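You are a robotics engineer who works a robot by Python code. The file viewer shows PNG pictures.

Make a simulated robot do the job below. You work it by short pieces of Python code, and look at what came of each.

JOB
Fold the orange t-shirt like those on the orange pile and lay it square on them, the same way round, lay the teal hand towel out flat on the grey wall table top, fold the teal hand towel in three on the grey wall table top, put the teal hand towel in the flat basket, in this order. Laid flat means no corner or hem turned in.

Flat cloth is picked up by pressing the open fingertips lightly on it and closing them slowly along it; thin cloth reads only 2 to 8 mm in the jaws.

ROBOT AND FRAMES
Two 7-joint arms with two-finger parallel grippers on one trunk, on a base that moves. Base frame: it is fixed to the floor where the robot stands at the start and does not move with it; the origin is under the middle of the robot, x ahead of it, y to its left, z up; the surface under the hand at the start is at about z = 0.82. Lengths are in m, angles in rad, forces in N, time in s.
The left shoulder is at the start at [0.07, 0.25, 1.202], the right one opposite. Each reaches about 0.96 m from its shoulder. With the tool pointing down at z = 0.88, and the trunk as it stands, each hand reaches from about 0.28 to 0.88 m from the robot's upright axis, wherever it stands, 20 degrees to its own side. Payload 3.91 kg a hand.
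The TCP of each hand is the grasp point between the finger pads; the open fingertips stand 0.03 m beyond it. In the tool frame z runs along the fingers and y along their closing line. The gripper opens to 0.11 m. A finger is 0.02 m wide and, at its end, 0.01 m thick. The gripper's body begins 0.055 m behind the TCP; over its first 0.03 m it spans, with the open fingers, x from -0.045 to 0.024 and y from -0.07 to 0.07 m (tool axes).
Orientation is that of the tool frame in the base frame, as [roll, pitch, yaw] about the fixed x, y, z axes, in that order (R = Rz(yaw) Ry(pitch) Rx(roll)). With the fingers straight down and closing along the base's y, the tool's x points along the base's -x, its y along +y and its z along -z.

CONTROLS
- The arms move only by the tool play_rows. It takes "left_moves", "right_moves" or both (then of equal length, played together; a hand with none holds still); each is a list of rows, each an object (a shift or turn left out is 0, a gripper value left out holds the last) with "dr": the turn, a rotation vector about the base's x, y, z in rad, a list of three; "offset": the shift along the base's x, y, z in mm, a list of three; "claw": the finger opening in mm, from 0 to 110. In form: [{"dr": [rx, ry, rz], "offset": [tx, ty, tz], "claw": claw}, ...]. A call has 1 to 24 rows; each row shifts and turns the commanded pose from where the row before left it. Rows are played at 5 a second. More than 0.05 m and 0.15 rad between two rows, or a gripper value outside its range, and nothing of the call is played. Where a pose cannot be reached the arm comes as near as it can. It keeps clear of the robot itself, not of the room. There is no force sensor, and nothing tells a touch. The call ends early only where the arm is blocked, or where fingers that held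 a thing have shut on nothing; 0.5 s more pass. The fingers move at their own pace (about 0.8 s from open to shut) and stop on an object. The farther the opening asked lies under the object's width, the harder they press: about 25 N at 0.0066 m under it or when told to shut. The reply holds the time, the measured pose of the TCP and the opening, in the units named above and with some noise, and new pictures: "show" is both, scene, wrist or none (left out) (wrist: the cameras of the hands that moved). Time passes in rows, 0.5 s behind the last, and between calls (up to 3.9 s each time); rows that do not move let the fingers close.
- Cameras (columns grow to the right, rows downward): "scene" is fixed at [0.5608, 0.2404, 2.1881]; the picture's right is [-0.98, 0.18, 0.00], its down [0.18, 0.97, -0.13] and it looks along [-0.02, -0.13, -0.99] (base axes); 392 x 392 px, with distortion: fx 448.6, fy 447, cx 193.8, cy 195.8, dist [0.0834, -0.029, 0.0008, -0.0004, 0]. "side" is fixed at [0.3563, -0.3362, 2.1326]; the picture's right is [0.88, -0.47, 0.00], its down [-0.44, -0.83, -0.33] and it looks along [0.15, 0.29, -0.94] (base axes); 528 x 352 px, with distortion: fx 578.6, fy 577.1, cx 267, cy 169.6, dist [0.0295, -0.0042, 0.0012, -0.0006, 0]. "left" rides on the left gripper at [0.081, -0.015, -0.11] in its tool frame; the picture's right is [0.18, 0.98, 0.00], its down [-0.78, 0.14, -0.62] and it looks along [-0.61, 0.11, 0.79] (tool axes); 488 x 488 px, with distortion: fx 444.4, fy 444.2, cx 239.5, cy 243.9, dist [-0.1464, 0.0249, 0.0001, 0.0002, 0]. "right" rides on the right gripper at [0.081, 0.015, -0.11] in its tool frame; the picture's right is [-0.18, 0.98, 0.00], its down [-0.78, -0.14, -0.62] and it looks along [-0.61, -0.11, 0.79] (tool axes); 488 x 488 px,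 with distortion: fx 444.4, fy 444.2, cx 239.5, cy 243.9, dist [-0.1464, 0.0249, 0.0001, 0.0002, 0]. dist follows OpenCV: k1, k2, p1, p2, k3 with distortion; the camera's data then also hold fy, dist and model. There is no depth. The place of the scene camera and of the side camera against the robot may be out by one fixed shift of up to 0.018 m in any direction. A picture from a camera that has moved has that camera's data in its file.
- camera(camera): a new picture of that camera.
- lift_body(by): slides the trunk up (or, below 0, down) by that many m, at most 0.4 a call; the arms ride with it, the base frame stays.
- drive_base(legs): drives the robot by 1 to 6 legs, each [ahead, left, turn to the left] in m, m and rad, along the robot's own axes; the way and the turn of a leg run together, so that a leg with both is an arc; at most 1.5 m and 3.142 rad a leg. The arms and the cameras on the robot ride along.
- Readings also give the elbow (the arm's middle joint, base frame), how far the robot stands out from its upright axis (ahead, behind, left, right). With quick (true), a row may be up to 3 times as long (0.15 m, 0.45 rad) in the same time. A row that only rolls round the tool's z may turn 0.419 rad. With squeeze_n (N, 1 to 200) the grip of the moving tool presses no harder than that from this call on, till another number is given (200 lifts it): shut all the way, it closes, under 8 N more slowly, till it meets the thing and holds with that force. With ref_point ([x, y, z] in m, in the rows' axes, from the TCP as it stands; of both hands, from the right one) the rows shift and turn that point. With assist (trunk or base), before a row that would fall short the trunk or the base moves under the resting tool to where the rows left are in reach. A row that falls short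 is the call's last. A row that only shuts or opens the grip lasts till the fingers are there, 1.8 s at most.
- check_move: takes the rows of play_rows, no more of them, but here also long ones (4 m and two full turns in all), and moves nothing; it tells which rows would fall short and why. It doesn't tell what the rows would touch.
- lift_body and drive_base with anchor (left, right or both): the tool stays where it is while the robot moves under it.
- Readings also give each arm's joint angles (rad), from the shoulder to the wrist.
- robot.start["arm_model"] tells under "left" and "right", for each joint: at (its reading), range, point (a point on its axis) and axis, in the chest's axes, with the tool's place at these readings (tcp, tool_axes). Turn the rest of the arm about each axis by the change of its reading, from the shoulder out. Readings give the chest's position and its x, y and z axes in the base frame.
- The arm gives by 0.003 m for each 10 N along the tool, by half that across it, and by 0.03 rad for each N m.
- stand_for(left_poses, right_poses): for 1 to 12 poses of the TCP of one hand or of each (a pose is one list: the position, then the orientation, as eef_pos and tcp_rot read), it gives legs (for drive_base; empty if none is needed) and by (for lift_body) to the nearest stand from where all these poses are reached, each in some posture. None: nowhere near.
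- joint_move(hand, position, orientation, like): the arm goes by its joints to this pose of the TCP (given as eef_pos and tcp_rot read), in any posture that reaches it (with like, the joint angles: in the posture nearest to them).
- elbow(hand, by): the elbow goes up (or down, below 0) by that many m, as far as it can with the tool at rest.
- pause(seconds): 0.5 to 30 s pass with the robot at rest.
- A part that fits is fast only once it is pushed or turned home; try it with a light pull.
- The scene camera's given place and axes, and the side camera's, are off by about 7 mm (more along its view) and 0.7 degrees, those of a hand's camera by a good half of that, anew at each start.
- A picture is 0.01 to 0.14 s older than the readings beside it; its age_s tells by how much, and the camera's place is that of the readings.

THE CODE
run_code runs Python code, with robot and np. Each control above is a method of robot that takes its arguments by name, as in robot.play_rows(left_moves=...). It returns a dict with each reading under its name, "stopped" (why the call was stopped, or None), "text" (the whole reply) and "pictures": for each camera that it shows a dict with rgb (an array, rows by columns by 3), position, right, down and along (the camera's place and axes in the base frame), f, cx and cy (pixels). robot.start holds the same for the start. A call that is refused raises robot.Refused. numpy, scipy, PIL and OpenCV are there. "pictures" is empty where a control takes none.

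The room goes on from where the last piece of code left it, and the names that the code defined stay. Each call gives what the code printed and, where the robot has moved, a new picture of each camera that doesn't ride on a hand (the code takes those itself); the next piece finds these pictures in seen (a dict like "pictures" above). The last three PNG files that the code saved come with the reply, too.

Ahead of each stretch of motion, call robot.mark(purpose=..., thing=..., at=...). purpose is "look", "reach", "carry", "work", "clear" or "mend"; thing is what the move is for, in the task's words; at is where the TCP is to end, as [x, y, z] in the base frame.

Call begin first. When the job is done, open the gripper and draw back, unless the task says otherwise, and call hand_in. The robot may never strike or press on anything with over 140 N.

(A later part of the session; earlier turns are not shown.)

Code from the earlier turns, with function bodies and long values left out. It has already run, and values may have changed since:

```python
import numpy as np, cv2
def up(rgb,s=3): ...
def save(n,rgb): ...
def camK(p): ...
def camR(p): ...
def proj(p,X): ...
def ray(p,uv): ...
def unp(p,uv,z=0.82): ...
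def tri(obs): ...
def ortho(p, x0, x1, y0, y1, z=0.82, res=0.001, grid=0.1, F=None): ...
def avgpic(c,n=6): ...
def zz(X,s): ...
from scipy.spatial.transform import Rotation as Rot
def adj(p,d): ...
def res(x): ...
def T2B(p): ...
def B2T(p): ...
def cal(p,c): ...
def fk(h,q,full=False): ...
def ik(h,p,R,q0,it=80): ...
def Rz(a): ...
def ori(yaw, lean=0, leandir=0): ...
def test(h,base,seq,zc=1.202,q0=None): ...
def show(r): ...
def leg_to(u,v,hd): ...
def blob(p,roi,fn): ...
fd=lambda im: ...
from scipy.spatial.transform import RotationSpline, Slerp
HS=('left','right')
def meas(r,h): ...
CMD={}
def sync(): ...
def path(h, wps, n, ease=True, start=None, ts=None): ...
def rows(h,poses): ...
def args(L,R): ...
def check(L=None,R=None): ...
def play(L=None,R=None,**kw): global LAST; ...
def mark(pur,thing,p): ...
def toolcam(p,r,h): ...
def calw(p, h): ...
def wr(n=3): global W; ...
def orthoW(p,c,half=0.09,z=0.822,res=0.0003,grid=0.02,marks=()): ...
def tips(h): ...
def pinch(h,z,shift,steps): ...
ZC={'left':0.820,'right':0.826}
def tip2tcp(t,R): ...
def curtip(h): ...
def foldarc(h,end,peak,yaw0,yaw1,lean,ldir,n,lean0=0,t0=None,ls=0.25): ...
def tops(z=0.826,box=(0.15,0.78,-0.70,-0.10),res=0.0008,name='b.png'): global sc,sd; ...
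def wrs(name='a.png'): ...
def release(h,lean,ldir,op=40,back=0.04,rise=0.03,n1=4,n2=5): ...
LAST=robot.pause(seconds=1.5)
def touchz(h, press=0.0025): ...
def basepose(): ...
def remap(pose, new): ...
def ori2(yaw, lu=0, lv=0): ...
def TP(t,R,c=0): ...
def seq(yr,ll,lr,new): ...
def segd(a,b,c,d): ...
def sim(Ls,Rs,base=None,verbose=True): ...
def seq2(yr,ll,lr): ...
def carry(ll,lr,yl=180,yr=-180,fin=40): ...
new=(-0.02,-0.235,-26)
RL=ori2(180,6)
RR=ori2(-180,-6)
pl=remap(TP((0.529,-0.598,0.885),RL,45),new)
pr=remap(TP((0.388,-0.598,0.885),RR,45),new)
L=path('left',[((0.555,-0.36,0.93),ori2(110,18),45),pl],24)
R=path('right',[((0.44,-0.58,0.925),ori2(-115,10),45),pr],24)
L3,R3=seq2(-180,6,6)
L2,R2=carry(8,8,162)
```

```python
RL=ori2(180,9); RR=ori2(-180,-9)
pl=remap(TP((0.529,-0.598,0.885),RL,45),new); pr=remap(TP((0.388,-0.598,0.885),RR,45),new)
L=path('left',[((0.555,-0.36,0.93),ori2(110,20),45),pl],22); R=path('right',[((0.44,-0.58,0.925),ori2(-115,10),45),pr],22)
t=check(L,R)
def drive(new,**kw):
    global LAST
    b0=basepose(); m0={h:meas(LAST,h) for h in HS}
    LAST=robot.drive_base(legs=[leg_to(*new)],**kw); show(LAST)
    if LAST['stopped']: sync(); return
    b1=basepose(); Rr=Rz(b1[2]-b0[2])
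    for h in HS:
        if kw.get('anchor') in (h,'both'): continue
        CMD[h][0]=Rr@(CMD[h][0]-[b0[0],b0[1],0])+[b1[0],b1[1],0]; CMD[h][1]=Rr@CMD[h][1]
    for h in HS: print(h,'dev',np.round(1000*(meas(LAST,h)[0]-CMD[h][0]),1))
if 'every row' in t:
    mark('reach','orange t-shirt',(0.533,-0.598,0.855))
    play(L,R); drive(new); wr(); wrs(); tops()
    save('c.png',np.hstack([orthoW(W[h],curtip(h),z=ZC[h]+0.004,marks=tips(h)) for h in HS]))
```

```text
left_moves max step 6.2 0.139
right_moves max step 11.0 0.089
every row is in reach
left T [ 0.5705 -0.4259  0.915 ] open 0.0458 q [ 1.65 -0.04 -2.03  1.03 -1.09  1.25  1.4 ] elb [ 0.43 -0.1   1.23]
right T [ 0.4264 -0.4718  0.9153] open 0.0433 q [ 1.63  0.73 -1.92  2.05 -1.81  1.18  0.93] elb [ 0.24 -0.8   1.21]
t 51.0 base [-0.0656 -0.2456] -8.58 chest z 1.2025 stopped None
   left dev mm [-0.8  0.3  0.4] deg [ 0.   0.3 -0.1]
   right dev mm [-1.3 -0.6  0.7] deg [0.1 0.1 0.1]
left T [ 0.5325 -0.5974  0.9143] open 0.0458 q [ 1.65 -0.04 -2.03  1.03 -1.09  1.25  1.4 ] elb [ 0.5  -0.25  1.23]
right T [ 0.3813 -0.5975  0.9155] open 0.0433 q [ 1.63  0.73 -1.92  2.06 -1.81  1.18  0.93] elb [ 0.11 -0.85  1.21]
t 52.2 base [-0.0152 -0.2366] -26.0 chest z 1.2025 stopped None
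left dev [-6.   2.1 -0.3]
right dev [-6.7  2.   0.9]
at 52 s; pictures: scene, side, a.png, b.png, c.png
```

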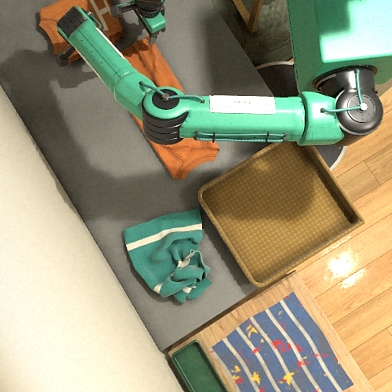

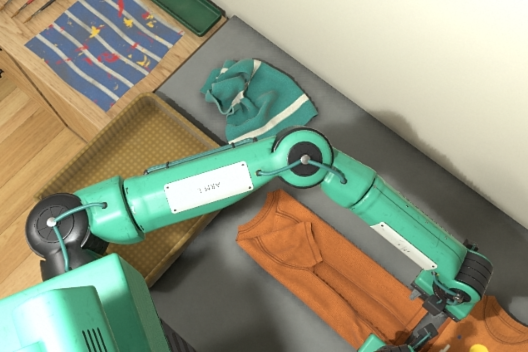

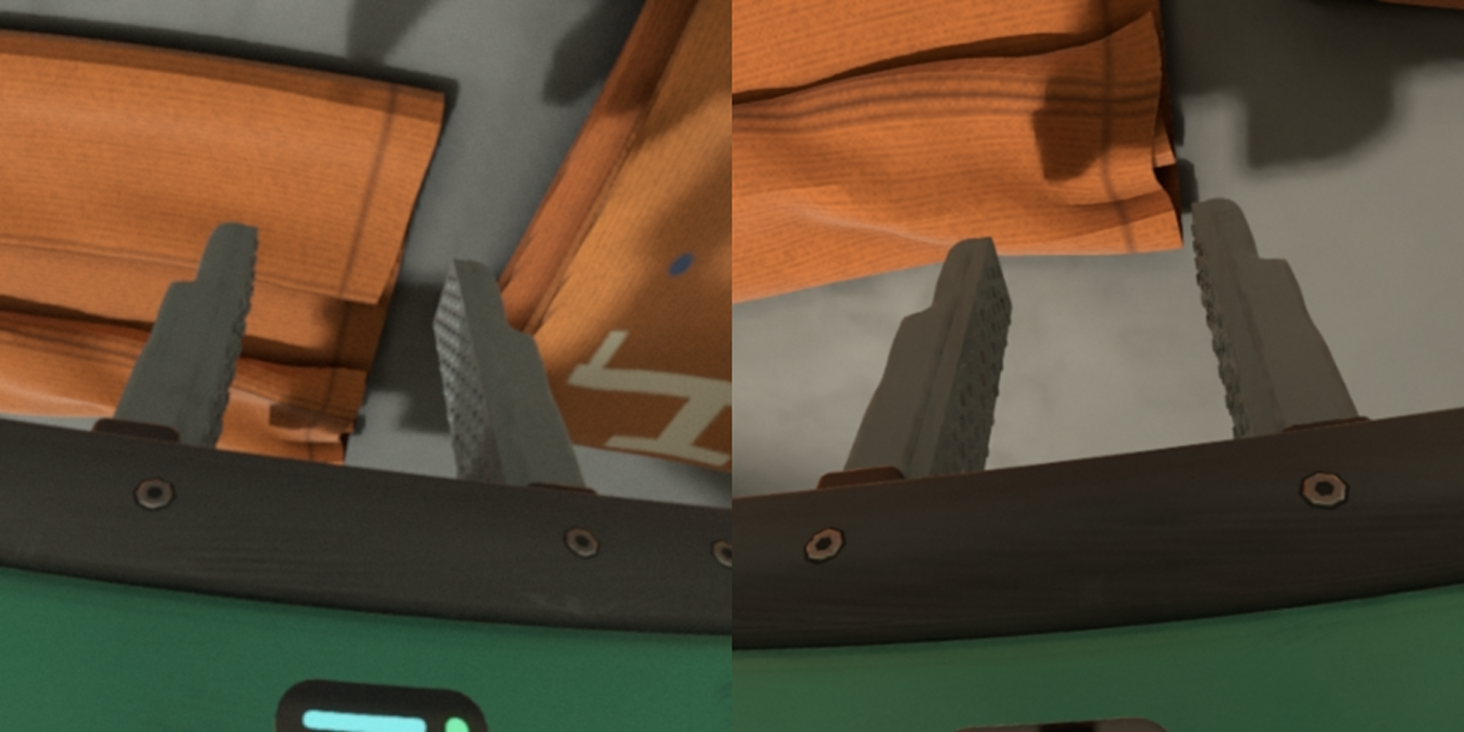

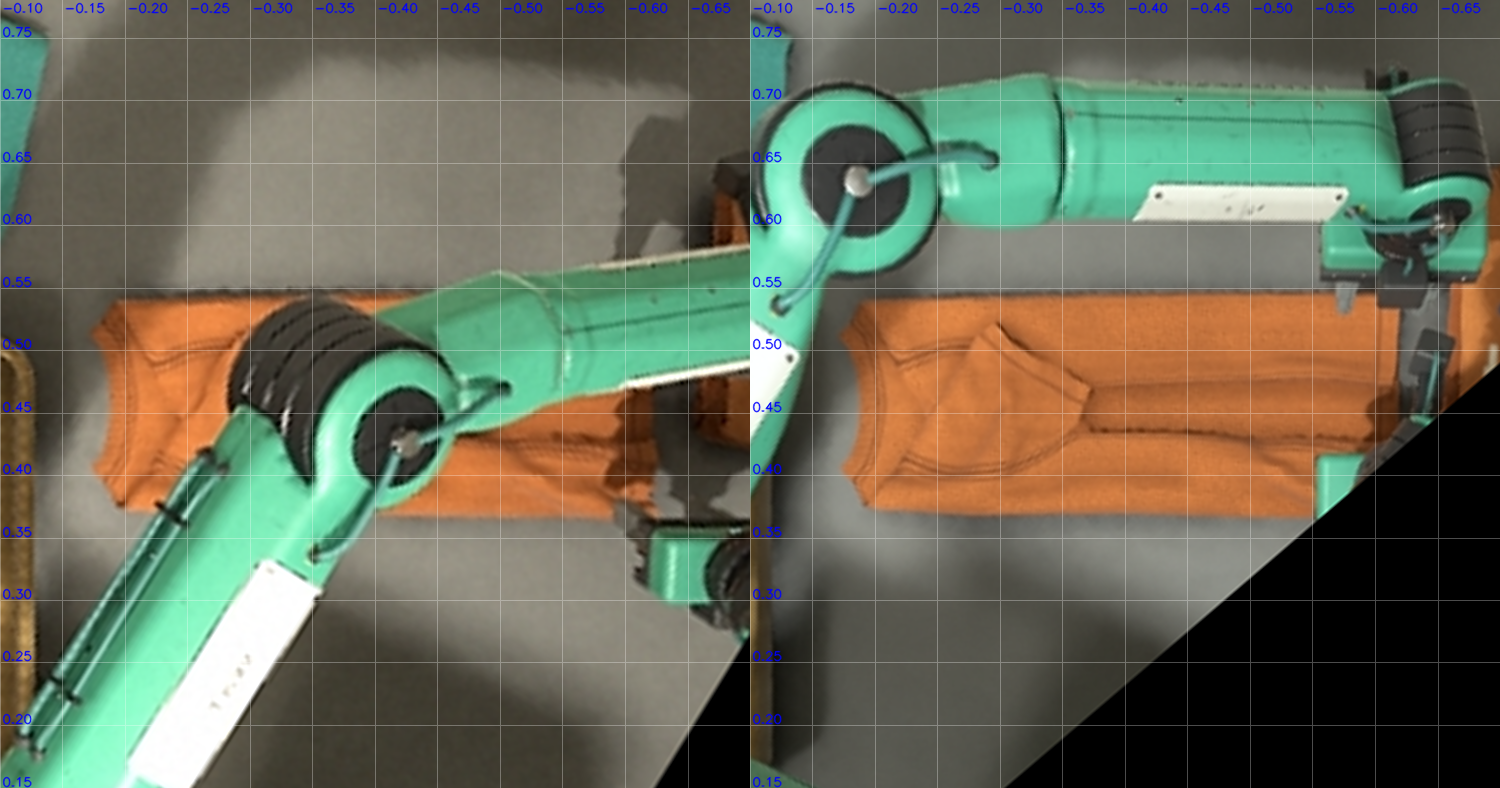

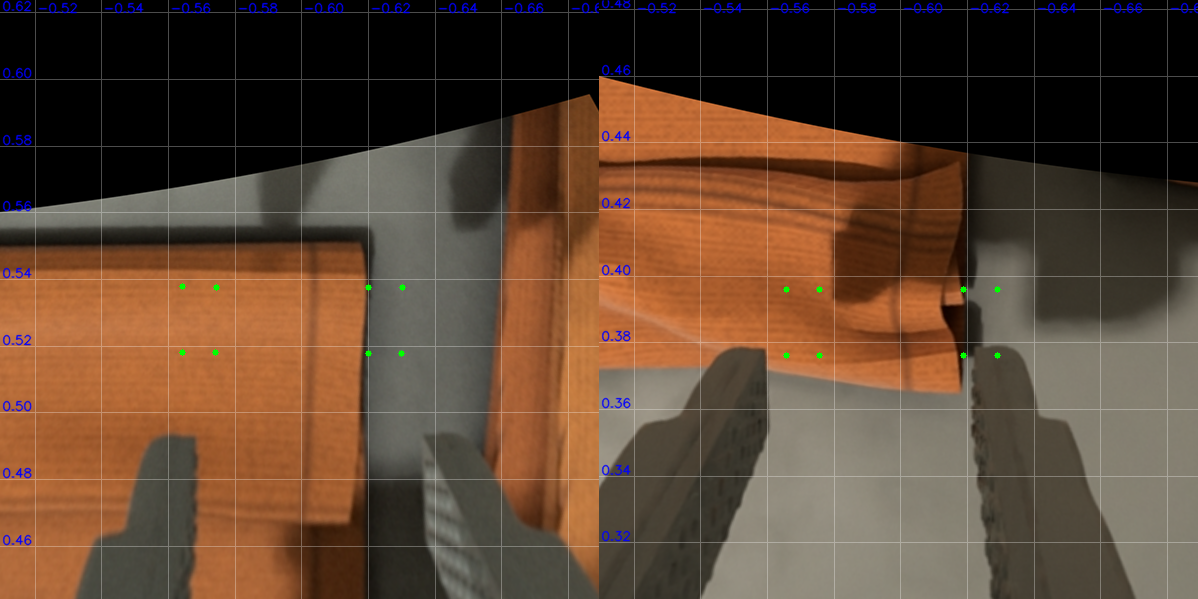

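```python
for h in HS: CMD[h][0]=meas(LAST,h)[0]+[0.001,-0.0003,-0.0005]
RL=ori2(180,9,-5); RR=ori2(-180,-9,-5)
L=path('left',[TP((0.530,-0.601,0.8185),RL,45)],6); R=path('right',[TP((0.387,-0.601,0.8225),RR,45)],6)
mark('reach','orange t-shirt',L[-1][0])
play(L,R); wr(); wrs('c.png')
zl,gl=touchz('left',0.003); zr,gr=touchz('right',0.003)
if gl>0.0007 and gr>0.0007:
    st=[40,35,30,25,20,15,8,0,0]
    play(pinch('left',zl,[0,0.017,0],st),pinch('right',zr,[0,0.017,0],st))
wr(); wrs(); tops()
```

```text
left T [ 0.5338 -0.6019  0.8517] open 0.0453 q [ 1.52 -0.15 -2.08  0.82 -1.1   1.31  1.33] elb [ 0.47 -0.28  1.18]
right T [ 0.3816 -0.602   0.8561] open 0.0425 q [ 1.51  0.75 -1.93  1.98 -1.85  1.05  0.86] elb [ 0.1  -0.86  1.18]
t 54.1 base [-0.0153 -0.2366] -26.0 chest z 1.2027 stopped None
   left dev mm [-0.9  1.7  3.7] deg [ 0.2  0.4 -0.2]
   right dev mm [-0.7  1.6  4.1] deg [-0.   0.1  0.2]
left give mm 3.2
right give mm 2.6
left T [ 0.5332 -0.5864  0.8519] open 0.0086 q [ 1.55 -0.1  -2.08  0.92 -1.12  1.27  1.36] elb [ 0.49 -0.27  1.18]
right T [ 0.3812 -0.5865  0.8546] open 0.0068 q [ 1.51  0.72 -1.94  1.99 -1.87  1.05  0.91] elb [ 0.11 -0.85  1.18]
t 56.2 base [-0.0153 -0.2367] -26.0 chest z 1.2023 stopped None
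   left dev mm [-1.5  0.1  3.7] deg [ 0.1  0.2 -0.2]
   right dev mm [-1.1  0.1  3. ] deg [ 0.2 -0.   0. ]
at 56 s; pictures: scene, side, c.png, a.png, b.png
```

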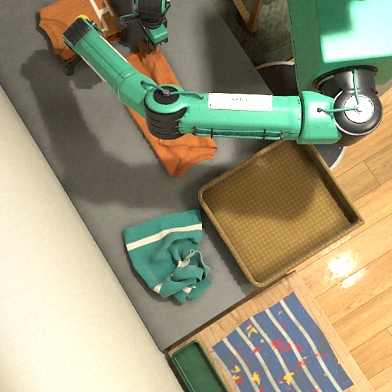

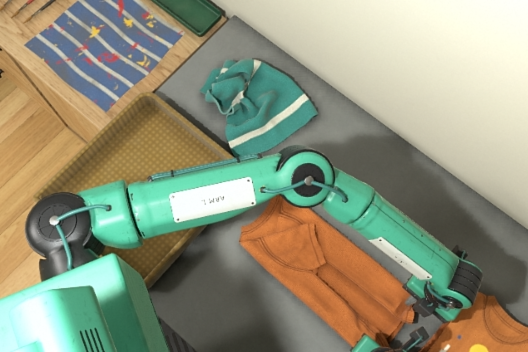

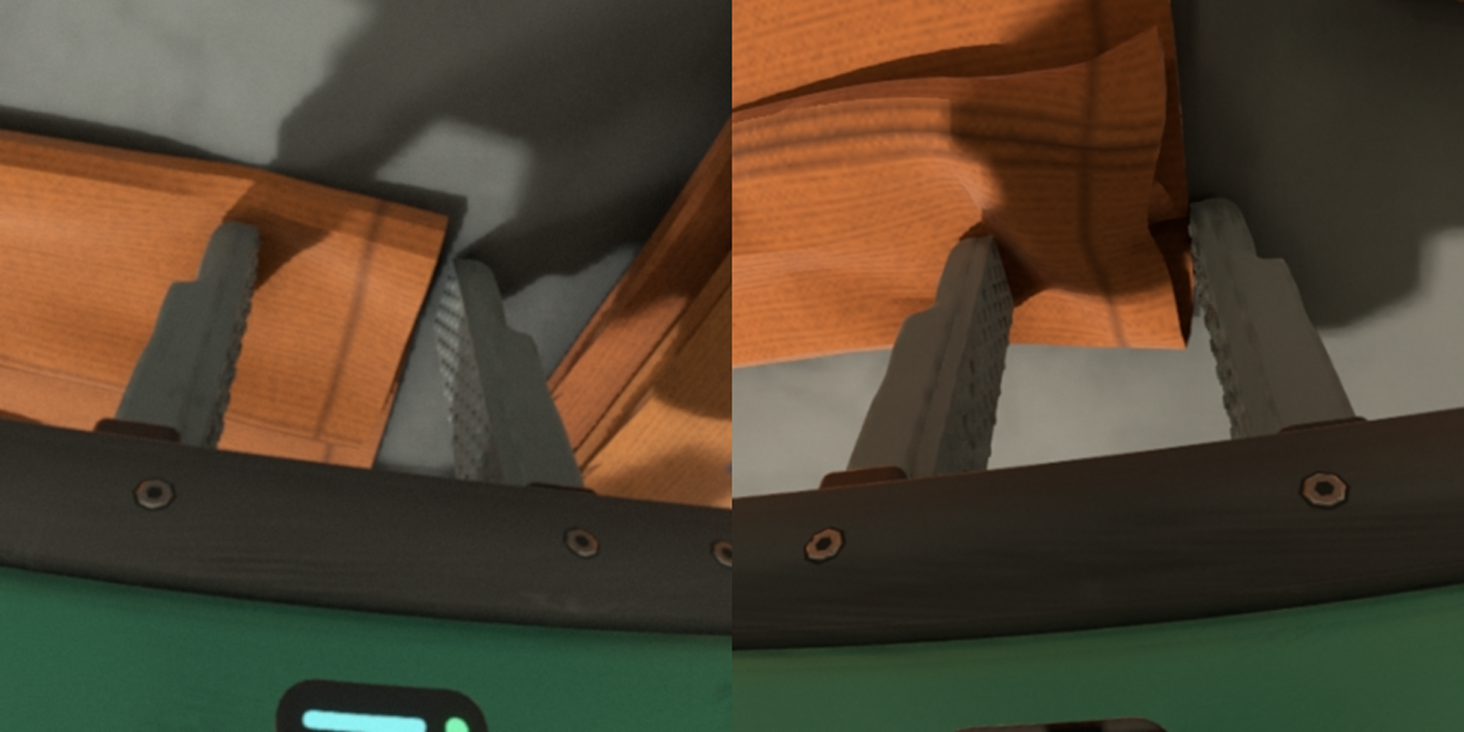

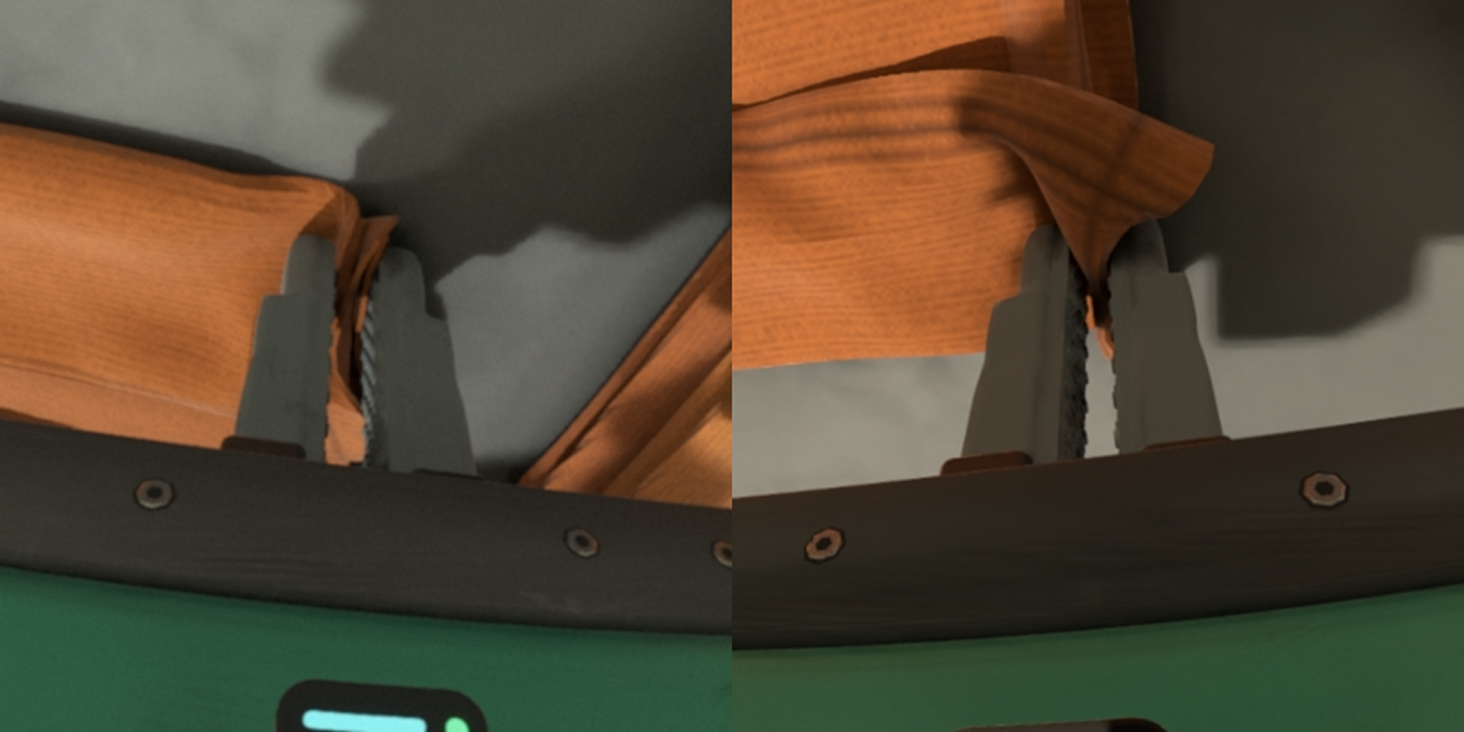

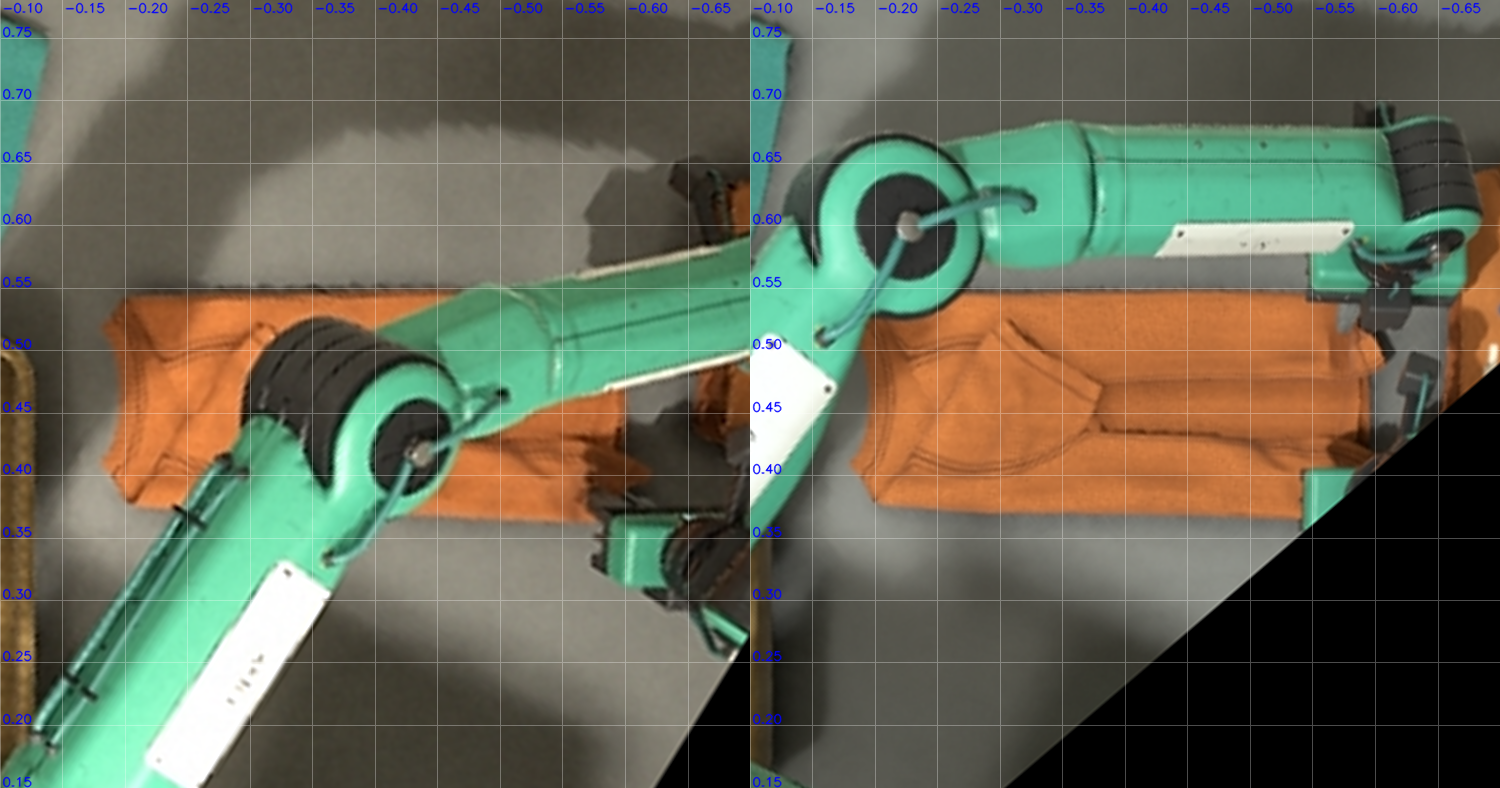

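```python
def arc2(h,end,peak,Rf,n,ls=0.25):
    t0=curtip(h); end=np.array(end,float); out=[]; sl=Slerp([0,1],Rot.from_matrix([CMD[h][1],Rf]))
    for i in range(1,n+1):
        s=i/n; s=0.5*s+0.5*(3*s*s-2*s**3); ph=np.pi*s; f=0.75*(1-np.cos(ph))/2+0.25*s
        t=t0+(end-t0)*f; t[2]+=peak*np.sin(ph); R=sl(np.clip((s-ls)/(1-ls),0,1)).as_matrix()
        out.append([tip2tcp(t,R),R,0])
    return out
L=arc2('left',(0.529,-0.243,0.846),0.125,ori2(180,9,30),22); R=arc2('right',(0.389,-0.243,0.850),0.125,ori2(-180,-9,30),22)
t=check(L,R)
if 'every row' in t:
    mark('work','orange t-shirt',L[-1][0])
    play(L,R); wr(); wrs(); tops(z=0.83)
```

```text
left_moves max step 29.1 0.046
right_moves max step 29.2 0.046
every row is in reach
left T [ 0.5322 -0.2272  0.8736] open 0.0077 q [ 1.67  1.1  -2.16  2.02 -1.37  0.64  1.1 ] elb [0.49 0.19 1.21]
right T [ 0.3836 -0.2267  0.8768] open 0.0042 q [ 1.43 -0.4  -1.91  1.59 -1.86  1.81  1.55] elb [ 0.34 -0.49  1.15]
t 61.8 base [-0.0153 -0.2367] -26.0 chest z 1.203 stopped None
   left dev mm [-1.5  0.9  1.9] deg [ 0.1 -0.  -0.4]
   right dev mm [-0.7  1.4  1.1] deg [ 0.2  0.1 -0.1]
at 62 s; pictures: scene, side, a.png, b.png
```

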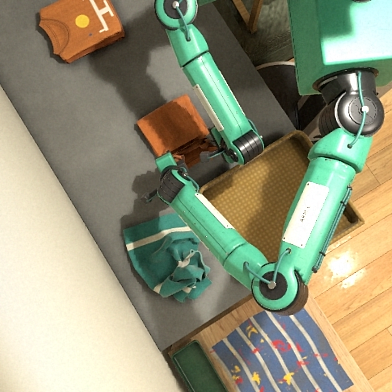

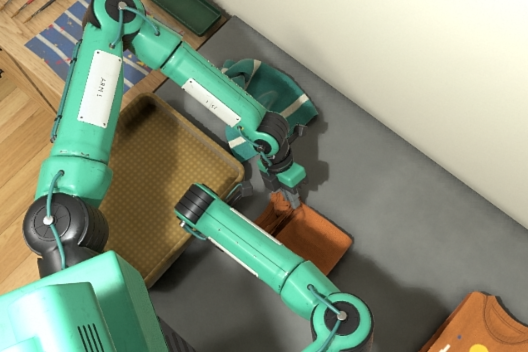

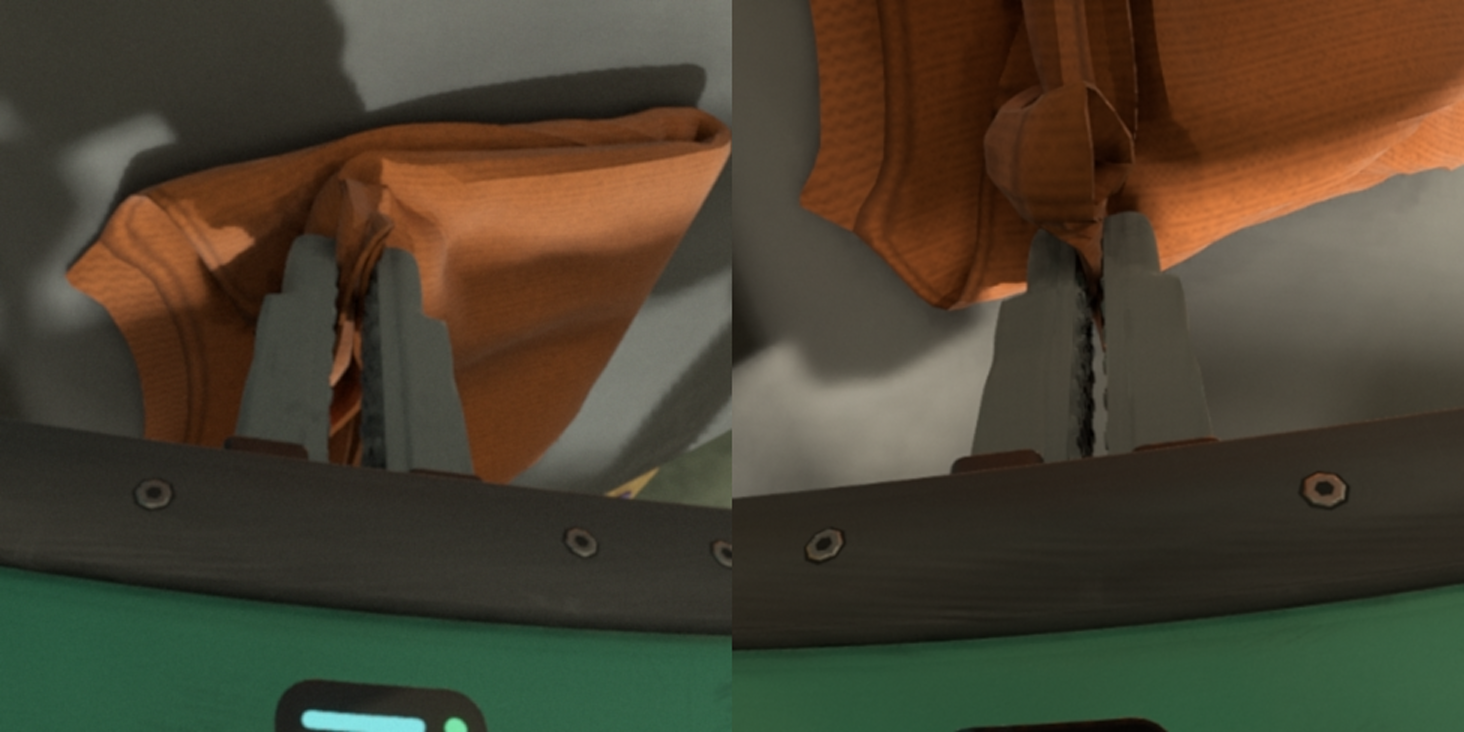

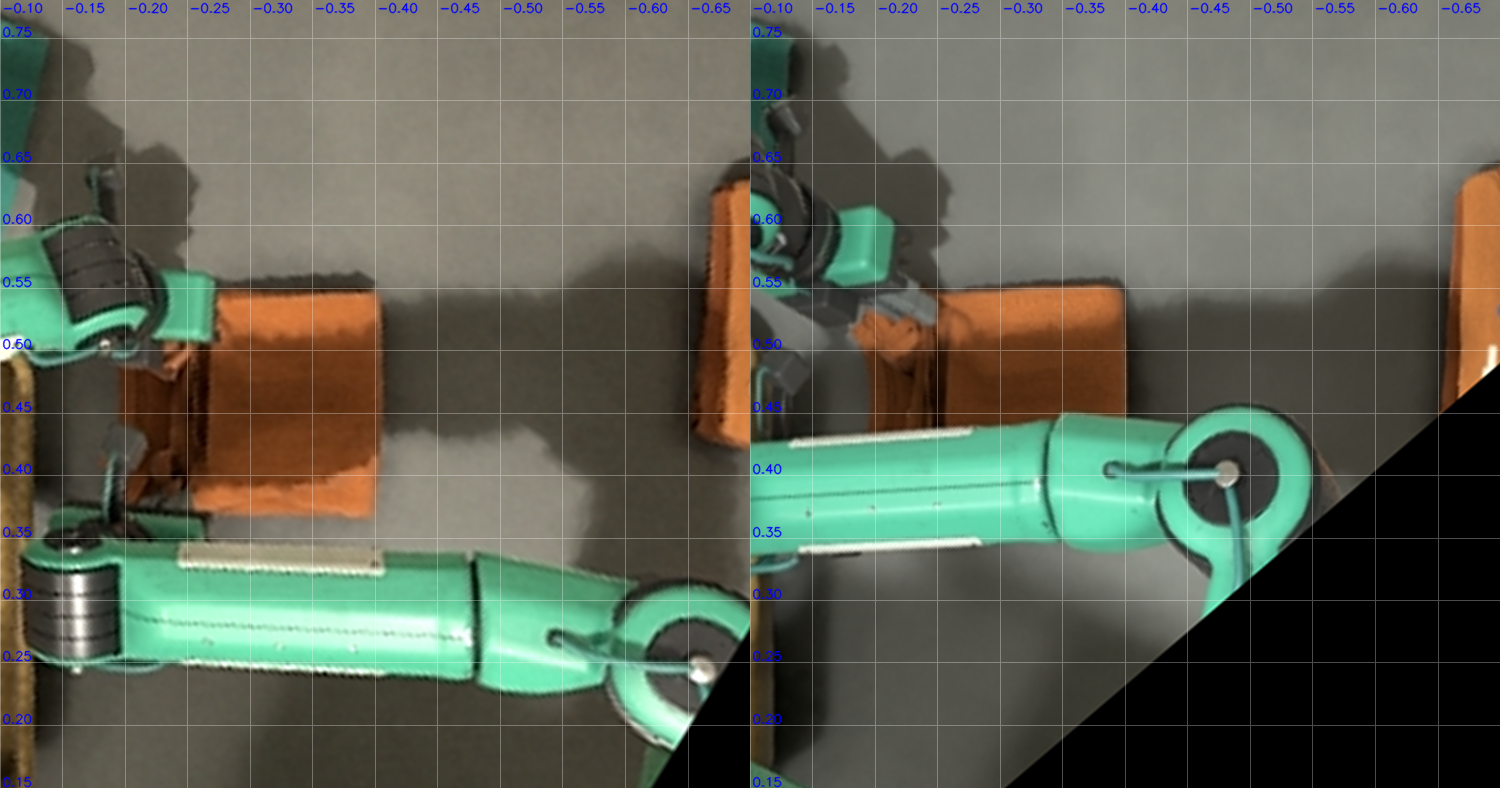

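```python
def sweep(h,u,dz,yaw,lu):
    return path(h,[TP((u,-0.257,0.854+dz),ori2(yaw,lu,30),36),TP((u,-0.23,0.852+dz),ori2(yaw,lu,14),36),TP((u,-0.205,0.846+dz),ori2(yaw,lu,2),36),TP((u,-0.182,0.845+dz),ori2(yaw,lu,-4),36),TP((u,-0.18,0.885+dz),ori2(yaw,lu,-4),36)],17,ts=[0.25,0.45,0.62,0.78,1],ease=False)
L=sweep('left',0.529,0,180,9); R=sweep('right',0.389,0.004,-180,-9)
t=check(L,R)
if 'every row' in t:
    mark('clear','orange t-shirt',L[-1][0])
    play(L,R); wr(); wrs(); tops(z=0.83)
```

```text
left_moves max step 16.2 0.082
right_moves max step 16.2 0.082
every row is in reach
left T [ 0.5321 -0.1808  0.9168] open 0.037 q [ 1.81  0.97 -2.14  2.03 -1.45  1.27  1.43] elb [0.51 0.15 1.25]
right T [ 0.3834 -0.1808  0.9198] open 0.037 q [ 1.37 -0.21 -1.68  1.78 -1.94  1.48  1.57] elb [ 0.32 -0.56  1.12]
t 65.9 base [-0.0153 -0.2367] -26.0 chest z 1.2007 stopped None
   left dev mm [-1.6  1.2  2.2] deg [-0.1  0.4  0. ]
   right dev mm [-0.9  1.2  1.2] deg [ 0.1 -0.1  0. ]
at 66 s; pictures: scene, side, a.png, b.png
```

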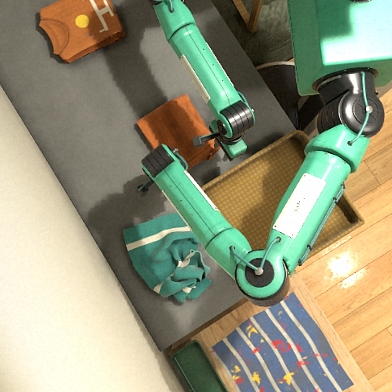

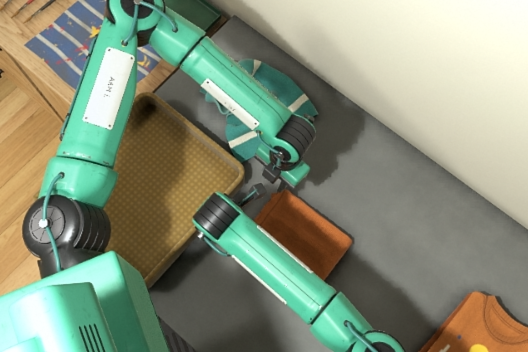

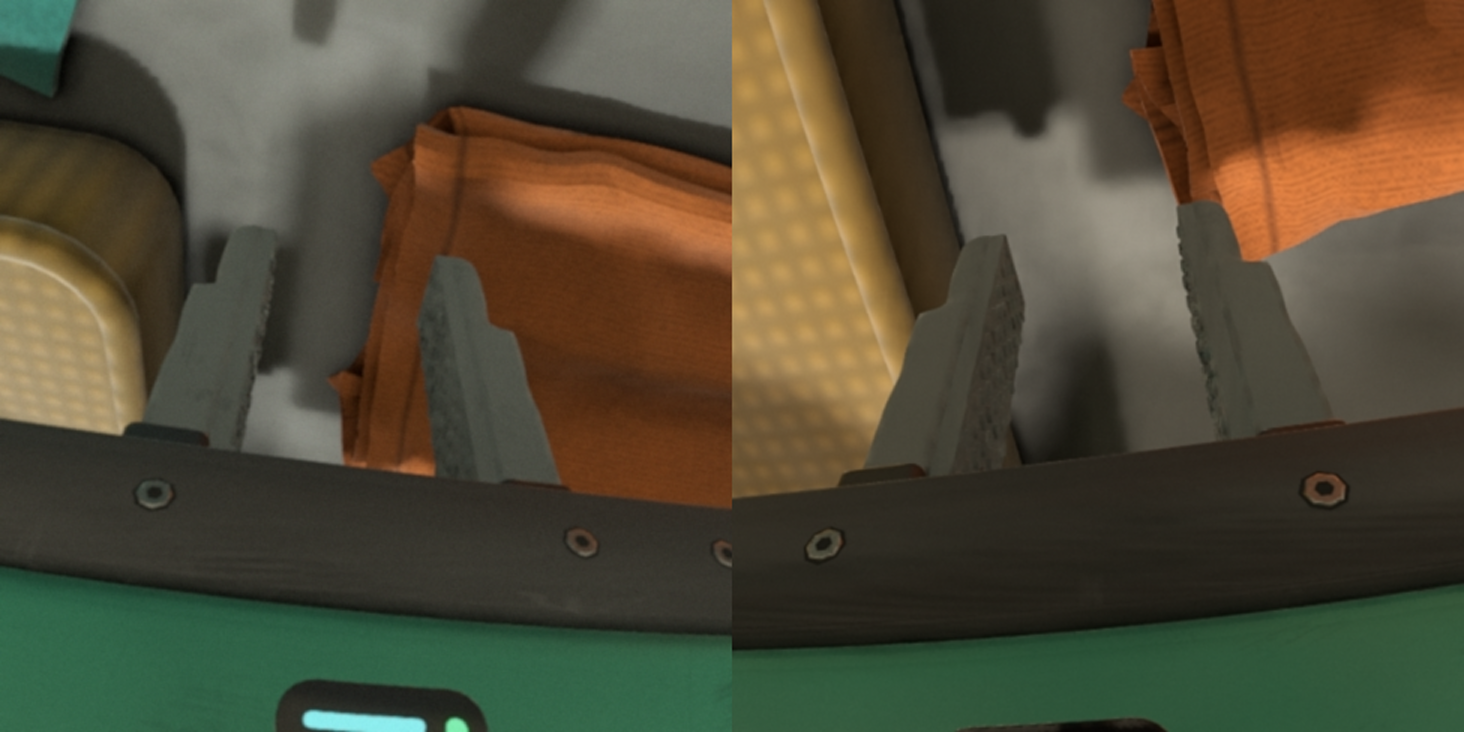

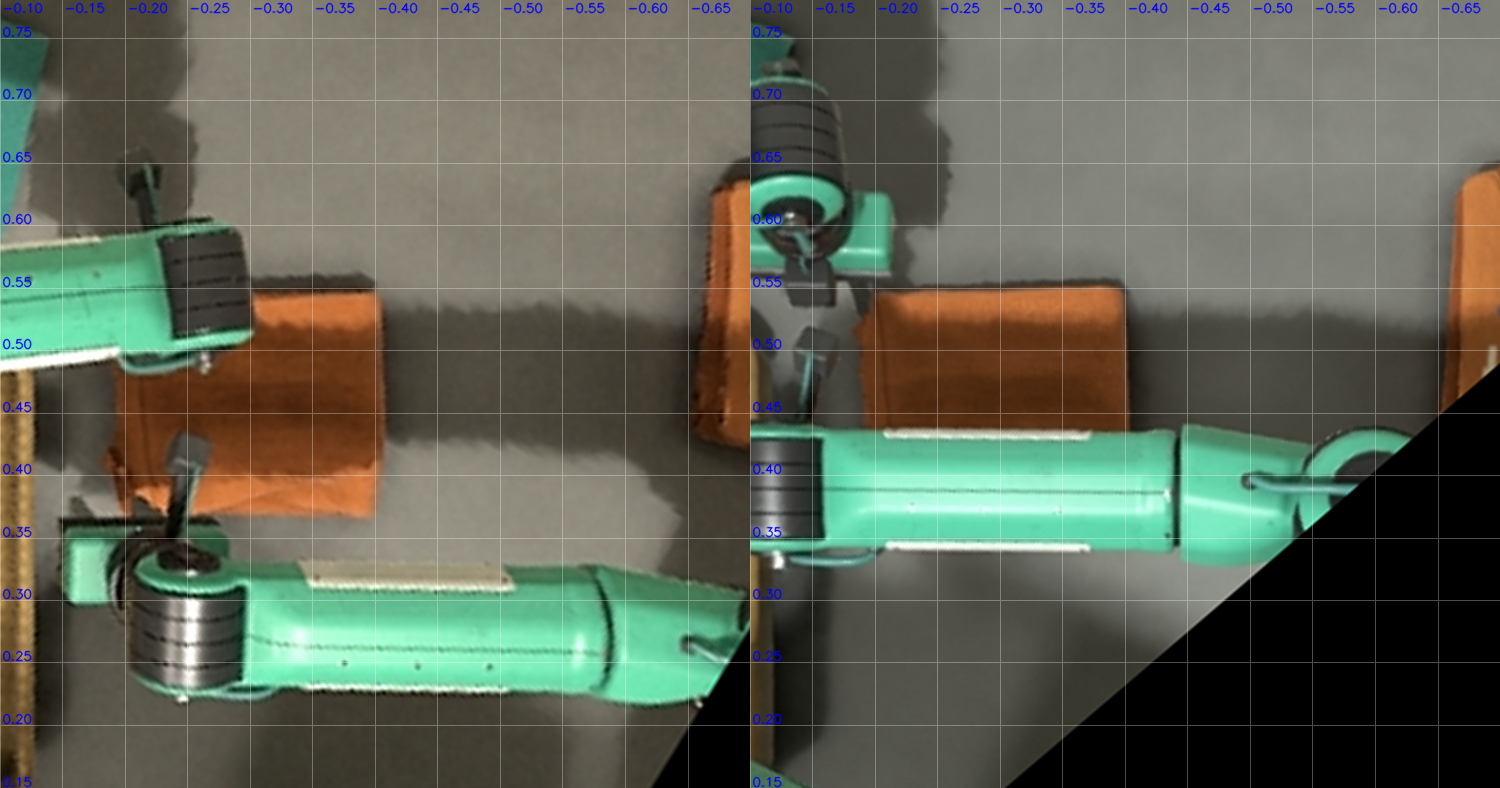

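```python
def carry2(yl0,yl1,fin=38,ll=9):
    L=[];R=[]
    for c,ang,ln in [((0.459,-0.384,0.87),0,-9),((0.459,-0.384,0.825),0,-9),((0.459,-0.37,0.826),0,-18),((0.459,-0.33,1.0),0,0),((0.50,-0.45,1.11),30,10),((0.60,-0.65,1.11),65,22),((0.655,-0.757,1.06),86.5,25),((0.53,-0.749,0.96),86.5,(25+fin)/2),((0.45,-0.744,0.885),86.5,fin),((0.39,-0.741,0.89),86.5,10)]:
        Q=Rz(ang); yl=yl0+(yl1-yl0)*ang/86.5
        L.append(TP(c+Q@[0.069,0,0],Q@ori2(yl,ll,ln))); R.append(TP(c+Q@[-0.069,0,0],Q@ori2(-180,-9,ln)))
    return L,R
for a in [(180,180),(176,170),(172,164),(168,158)]:
    L,R=carry2(*a); print(a,robot.check_move(**args(L,R))['text'][:260])
```

```text
(180, 180) left hand would fall short: row 9, 10 (row 9: joint 5, 7 at its end (1 is at the shoulder); short by 0.073 m and 0.07 rad; the last pose is in reach with the trunk moved by -0.2 m; with assist the robot looks for a place from which the rows are in reach)
(176, 170) left hand would fall short: row 9 (row 9: joint 5, 7 at its end (1 is at the shoulder); short by 0.007 m and 0.017 rad; the last pose is in reach with the trunk moved by -0.2 m; with assist the robot looks for a place from which the rows are in reach)
(172, 164) every row is in reach
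(168, 158) every row is in reach
at 66 s; pictures: scene, side
```

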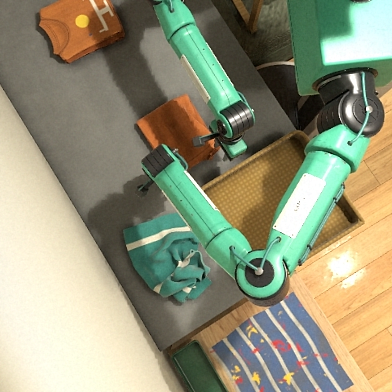

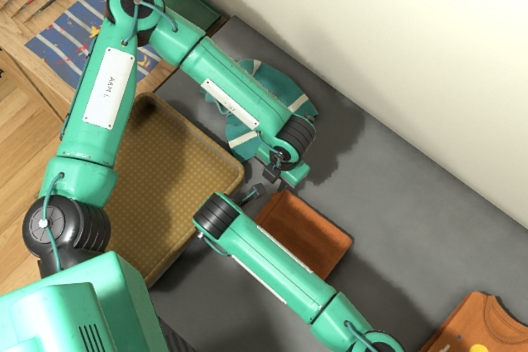

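```python
RL=ori2(171,9,-9); RR=ori2(-180,-9,-9)
L=path('left',[TP((0.529,-0.34,0.885),RL,44),TP((0.529,-0.385,0.862),RL,44)],9); R=path('right',[TP((0.391,-0.34,0.889),RR,44),TP((0.391,-0.383,0.866),RR,44)],9)
mark('reach','orange t-shirt',tip2tcp((0.529,-0.385,0.823),RL))
play(L,R); wr(); wrs()
save('c.png',np.hstack([orthoW(W[h],curtip(h),z=ZC[h]+0.008,marks=tips(h)) for h in HS]))
```

```text
left T [ 0.5326 -0.3884  0.893 ] open 0.0429 q [ 1.66  0.41 -2.02  1.61 -1.33  1.31  1.42] elb [ 0.55 -0.08  1.23]
right T [ 0.3847 -0.3872  0.896 ] open 0.0429 q [ 1.35  0.35 -1.69  2.04 -1.95  1.3   1.3 ] elb [ 0.22 -0.76  1.12]
t 68.8 base [-0.0153 -0.2367] -26.0 chest z 1.2026 stopped None
   left dev mm [-1.1  1.2  1.7] deg [ 0.2  0.1 -0. ]
   right dev mm [-1.6  0.4  0.7] deg [-0.   0.1  0.1]
at 69 s; pictures: scene, side, a.png, c.png
```

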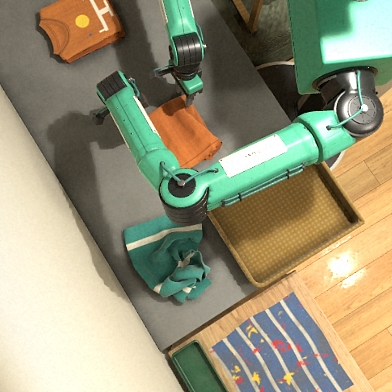

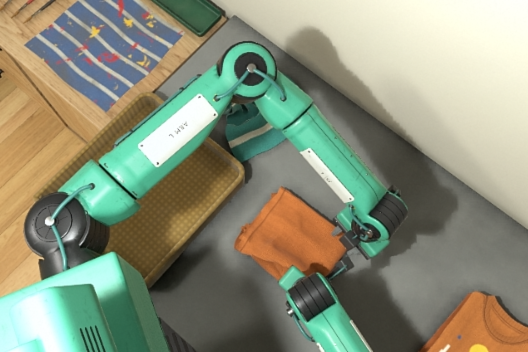

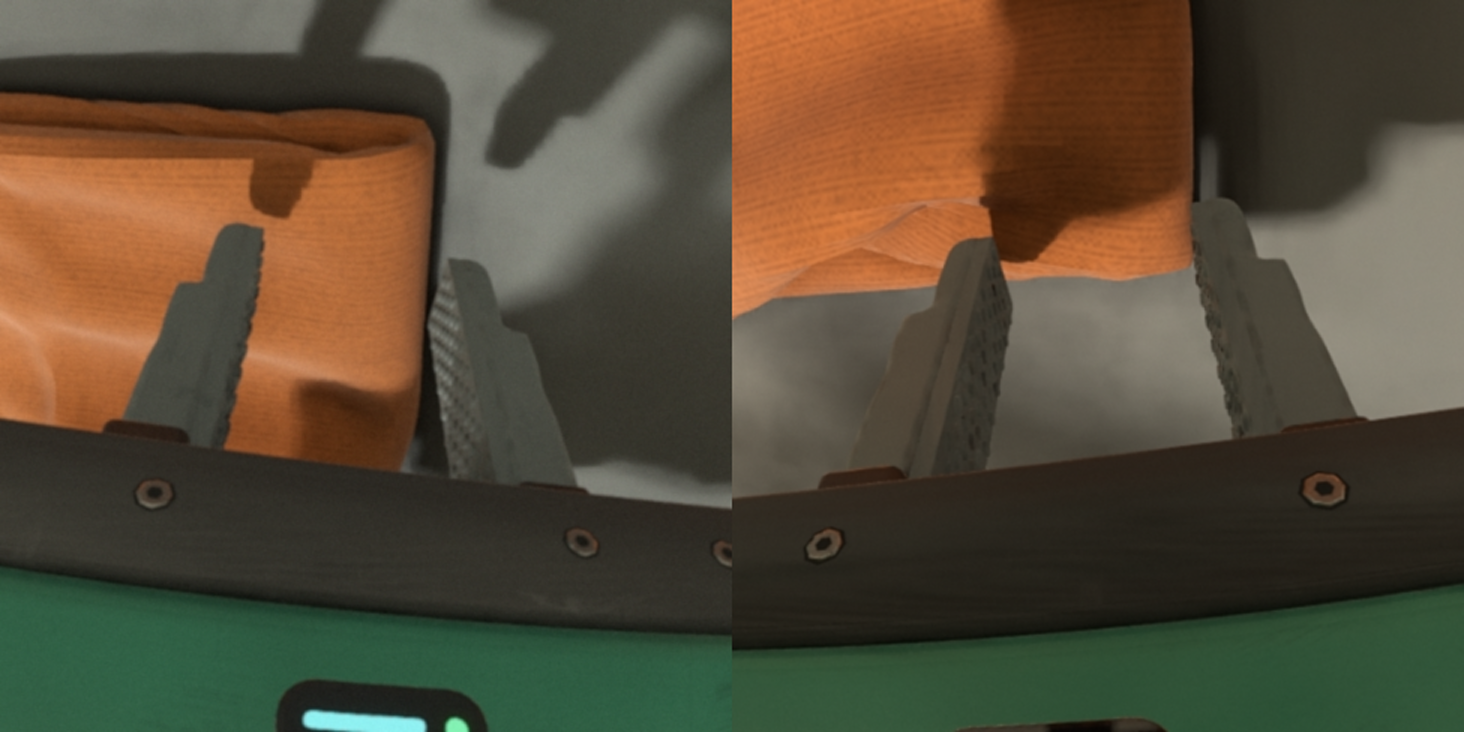

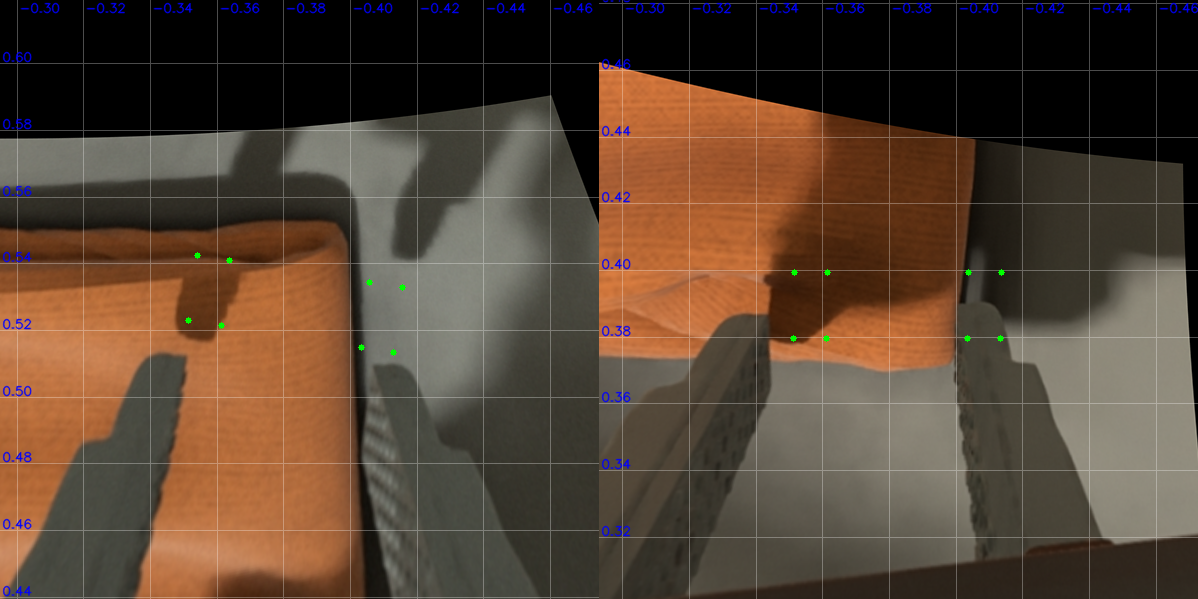

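```python
L=path('left',[TP((0.526,-0.387,0.8205),RL,44)],5); R=path('right',[TP((0.394,-0.386,0.8245),RR,44)],5)
play(L,R); wr(); wrs('c.png')
zl,gl=touchz('left',0.003); zr,gr=touchz('right',0.003)
def scoop(h,yaw,lu,dz):
    t0=curtip(h)+[0,0,dz]; out=[]
    for o,f in zip([40,35,30,25,20,15,8,0,0],[0.2,0.4,0.6,0.75,0.9,1,1,1,1]):
        out.append(TP(t0+[0,0.014*f,0],ori2(yaw,lu,-9-7*f),o))
    return out
if gl>0.0007 and gr>0.0007:
    play(scoop('left',171,9,zl-CMD['left'][0][2]),scoop('right',-180,-9,zr-CMD['right'][0][2]))
wr(); wrs(); tops(z=0.83)
```

```text
left T [ 0.5294 -0.3905  0.854 ] open 0.0431 q [ 1.61  0.38 -2.06  1.57 -1.36  1.25  1.42] elb [ 0.55 -0.09  1.21]
right T [ 0.3878 -0.3904  0.8565] open 0.0429 q [ 1.29  0.35 -1.73  2.   -2.02  1.25  1.27] elb [ 0.22 -0.76  1.09]
t 70.1 base [-0.0153 -0.2367] -26.0 chest z 1.2013 stopped None
   left dev mm [-1.3  1.1  4.2] deg [ 0.3 -0.  -0. ]
   right dev mm [-1.5  0.2  2.7] deg [0.1 0.1 0.1]
left give mm 3.7
right give mm 1.2
left T [ 0.5287 -0.3812  0.8545] open 0.0088 q [ 1.62  0.34 -2.08  1.53 -1.32  1.36  1.42] elb [ 0.55 -0.1   1.21]
right T [ 0.3876 -0.379   0.8558] open 0.0075 q [ 1.25  0.39 -1.69  2.   -2.    1.16  1.23] elb [ 0.2  -0.77  1.08]
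t 78.1 base [-0.0153 -0.2367] -26.0 chest z 1.2011 stopped None
   left dev mm [-2.  -0.   4.8] deg [ 0.2  0.5 -0. ]
   right dev mm [-1.7  1.2  4.6] deg [ 0.5 -0.1 -0. ]
at 78 s; pictures: scene, side, c.png, a.png, b.png
```

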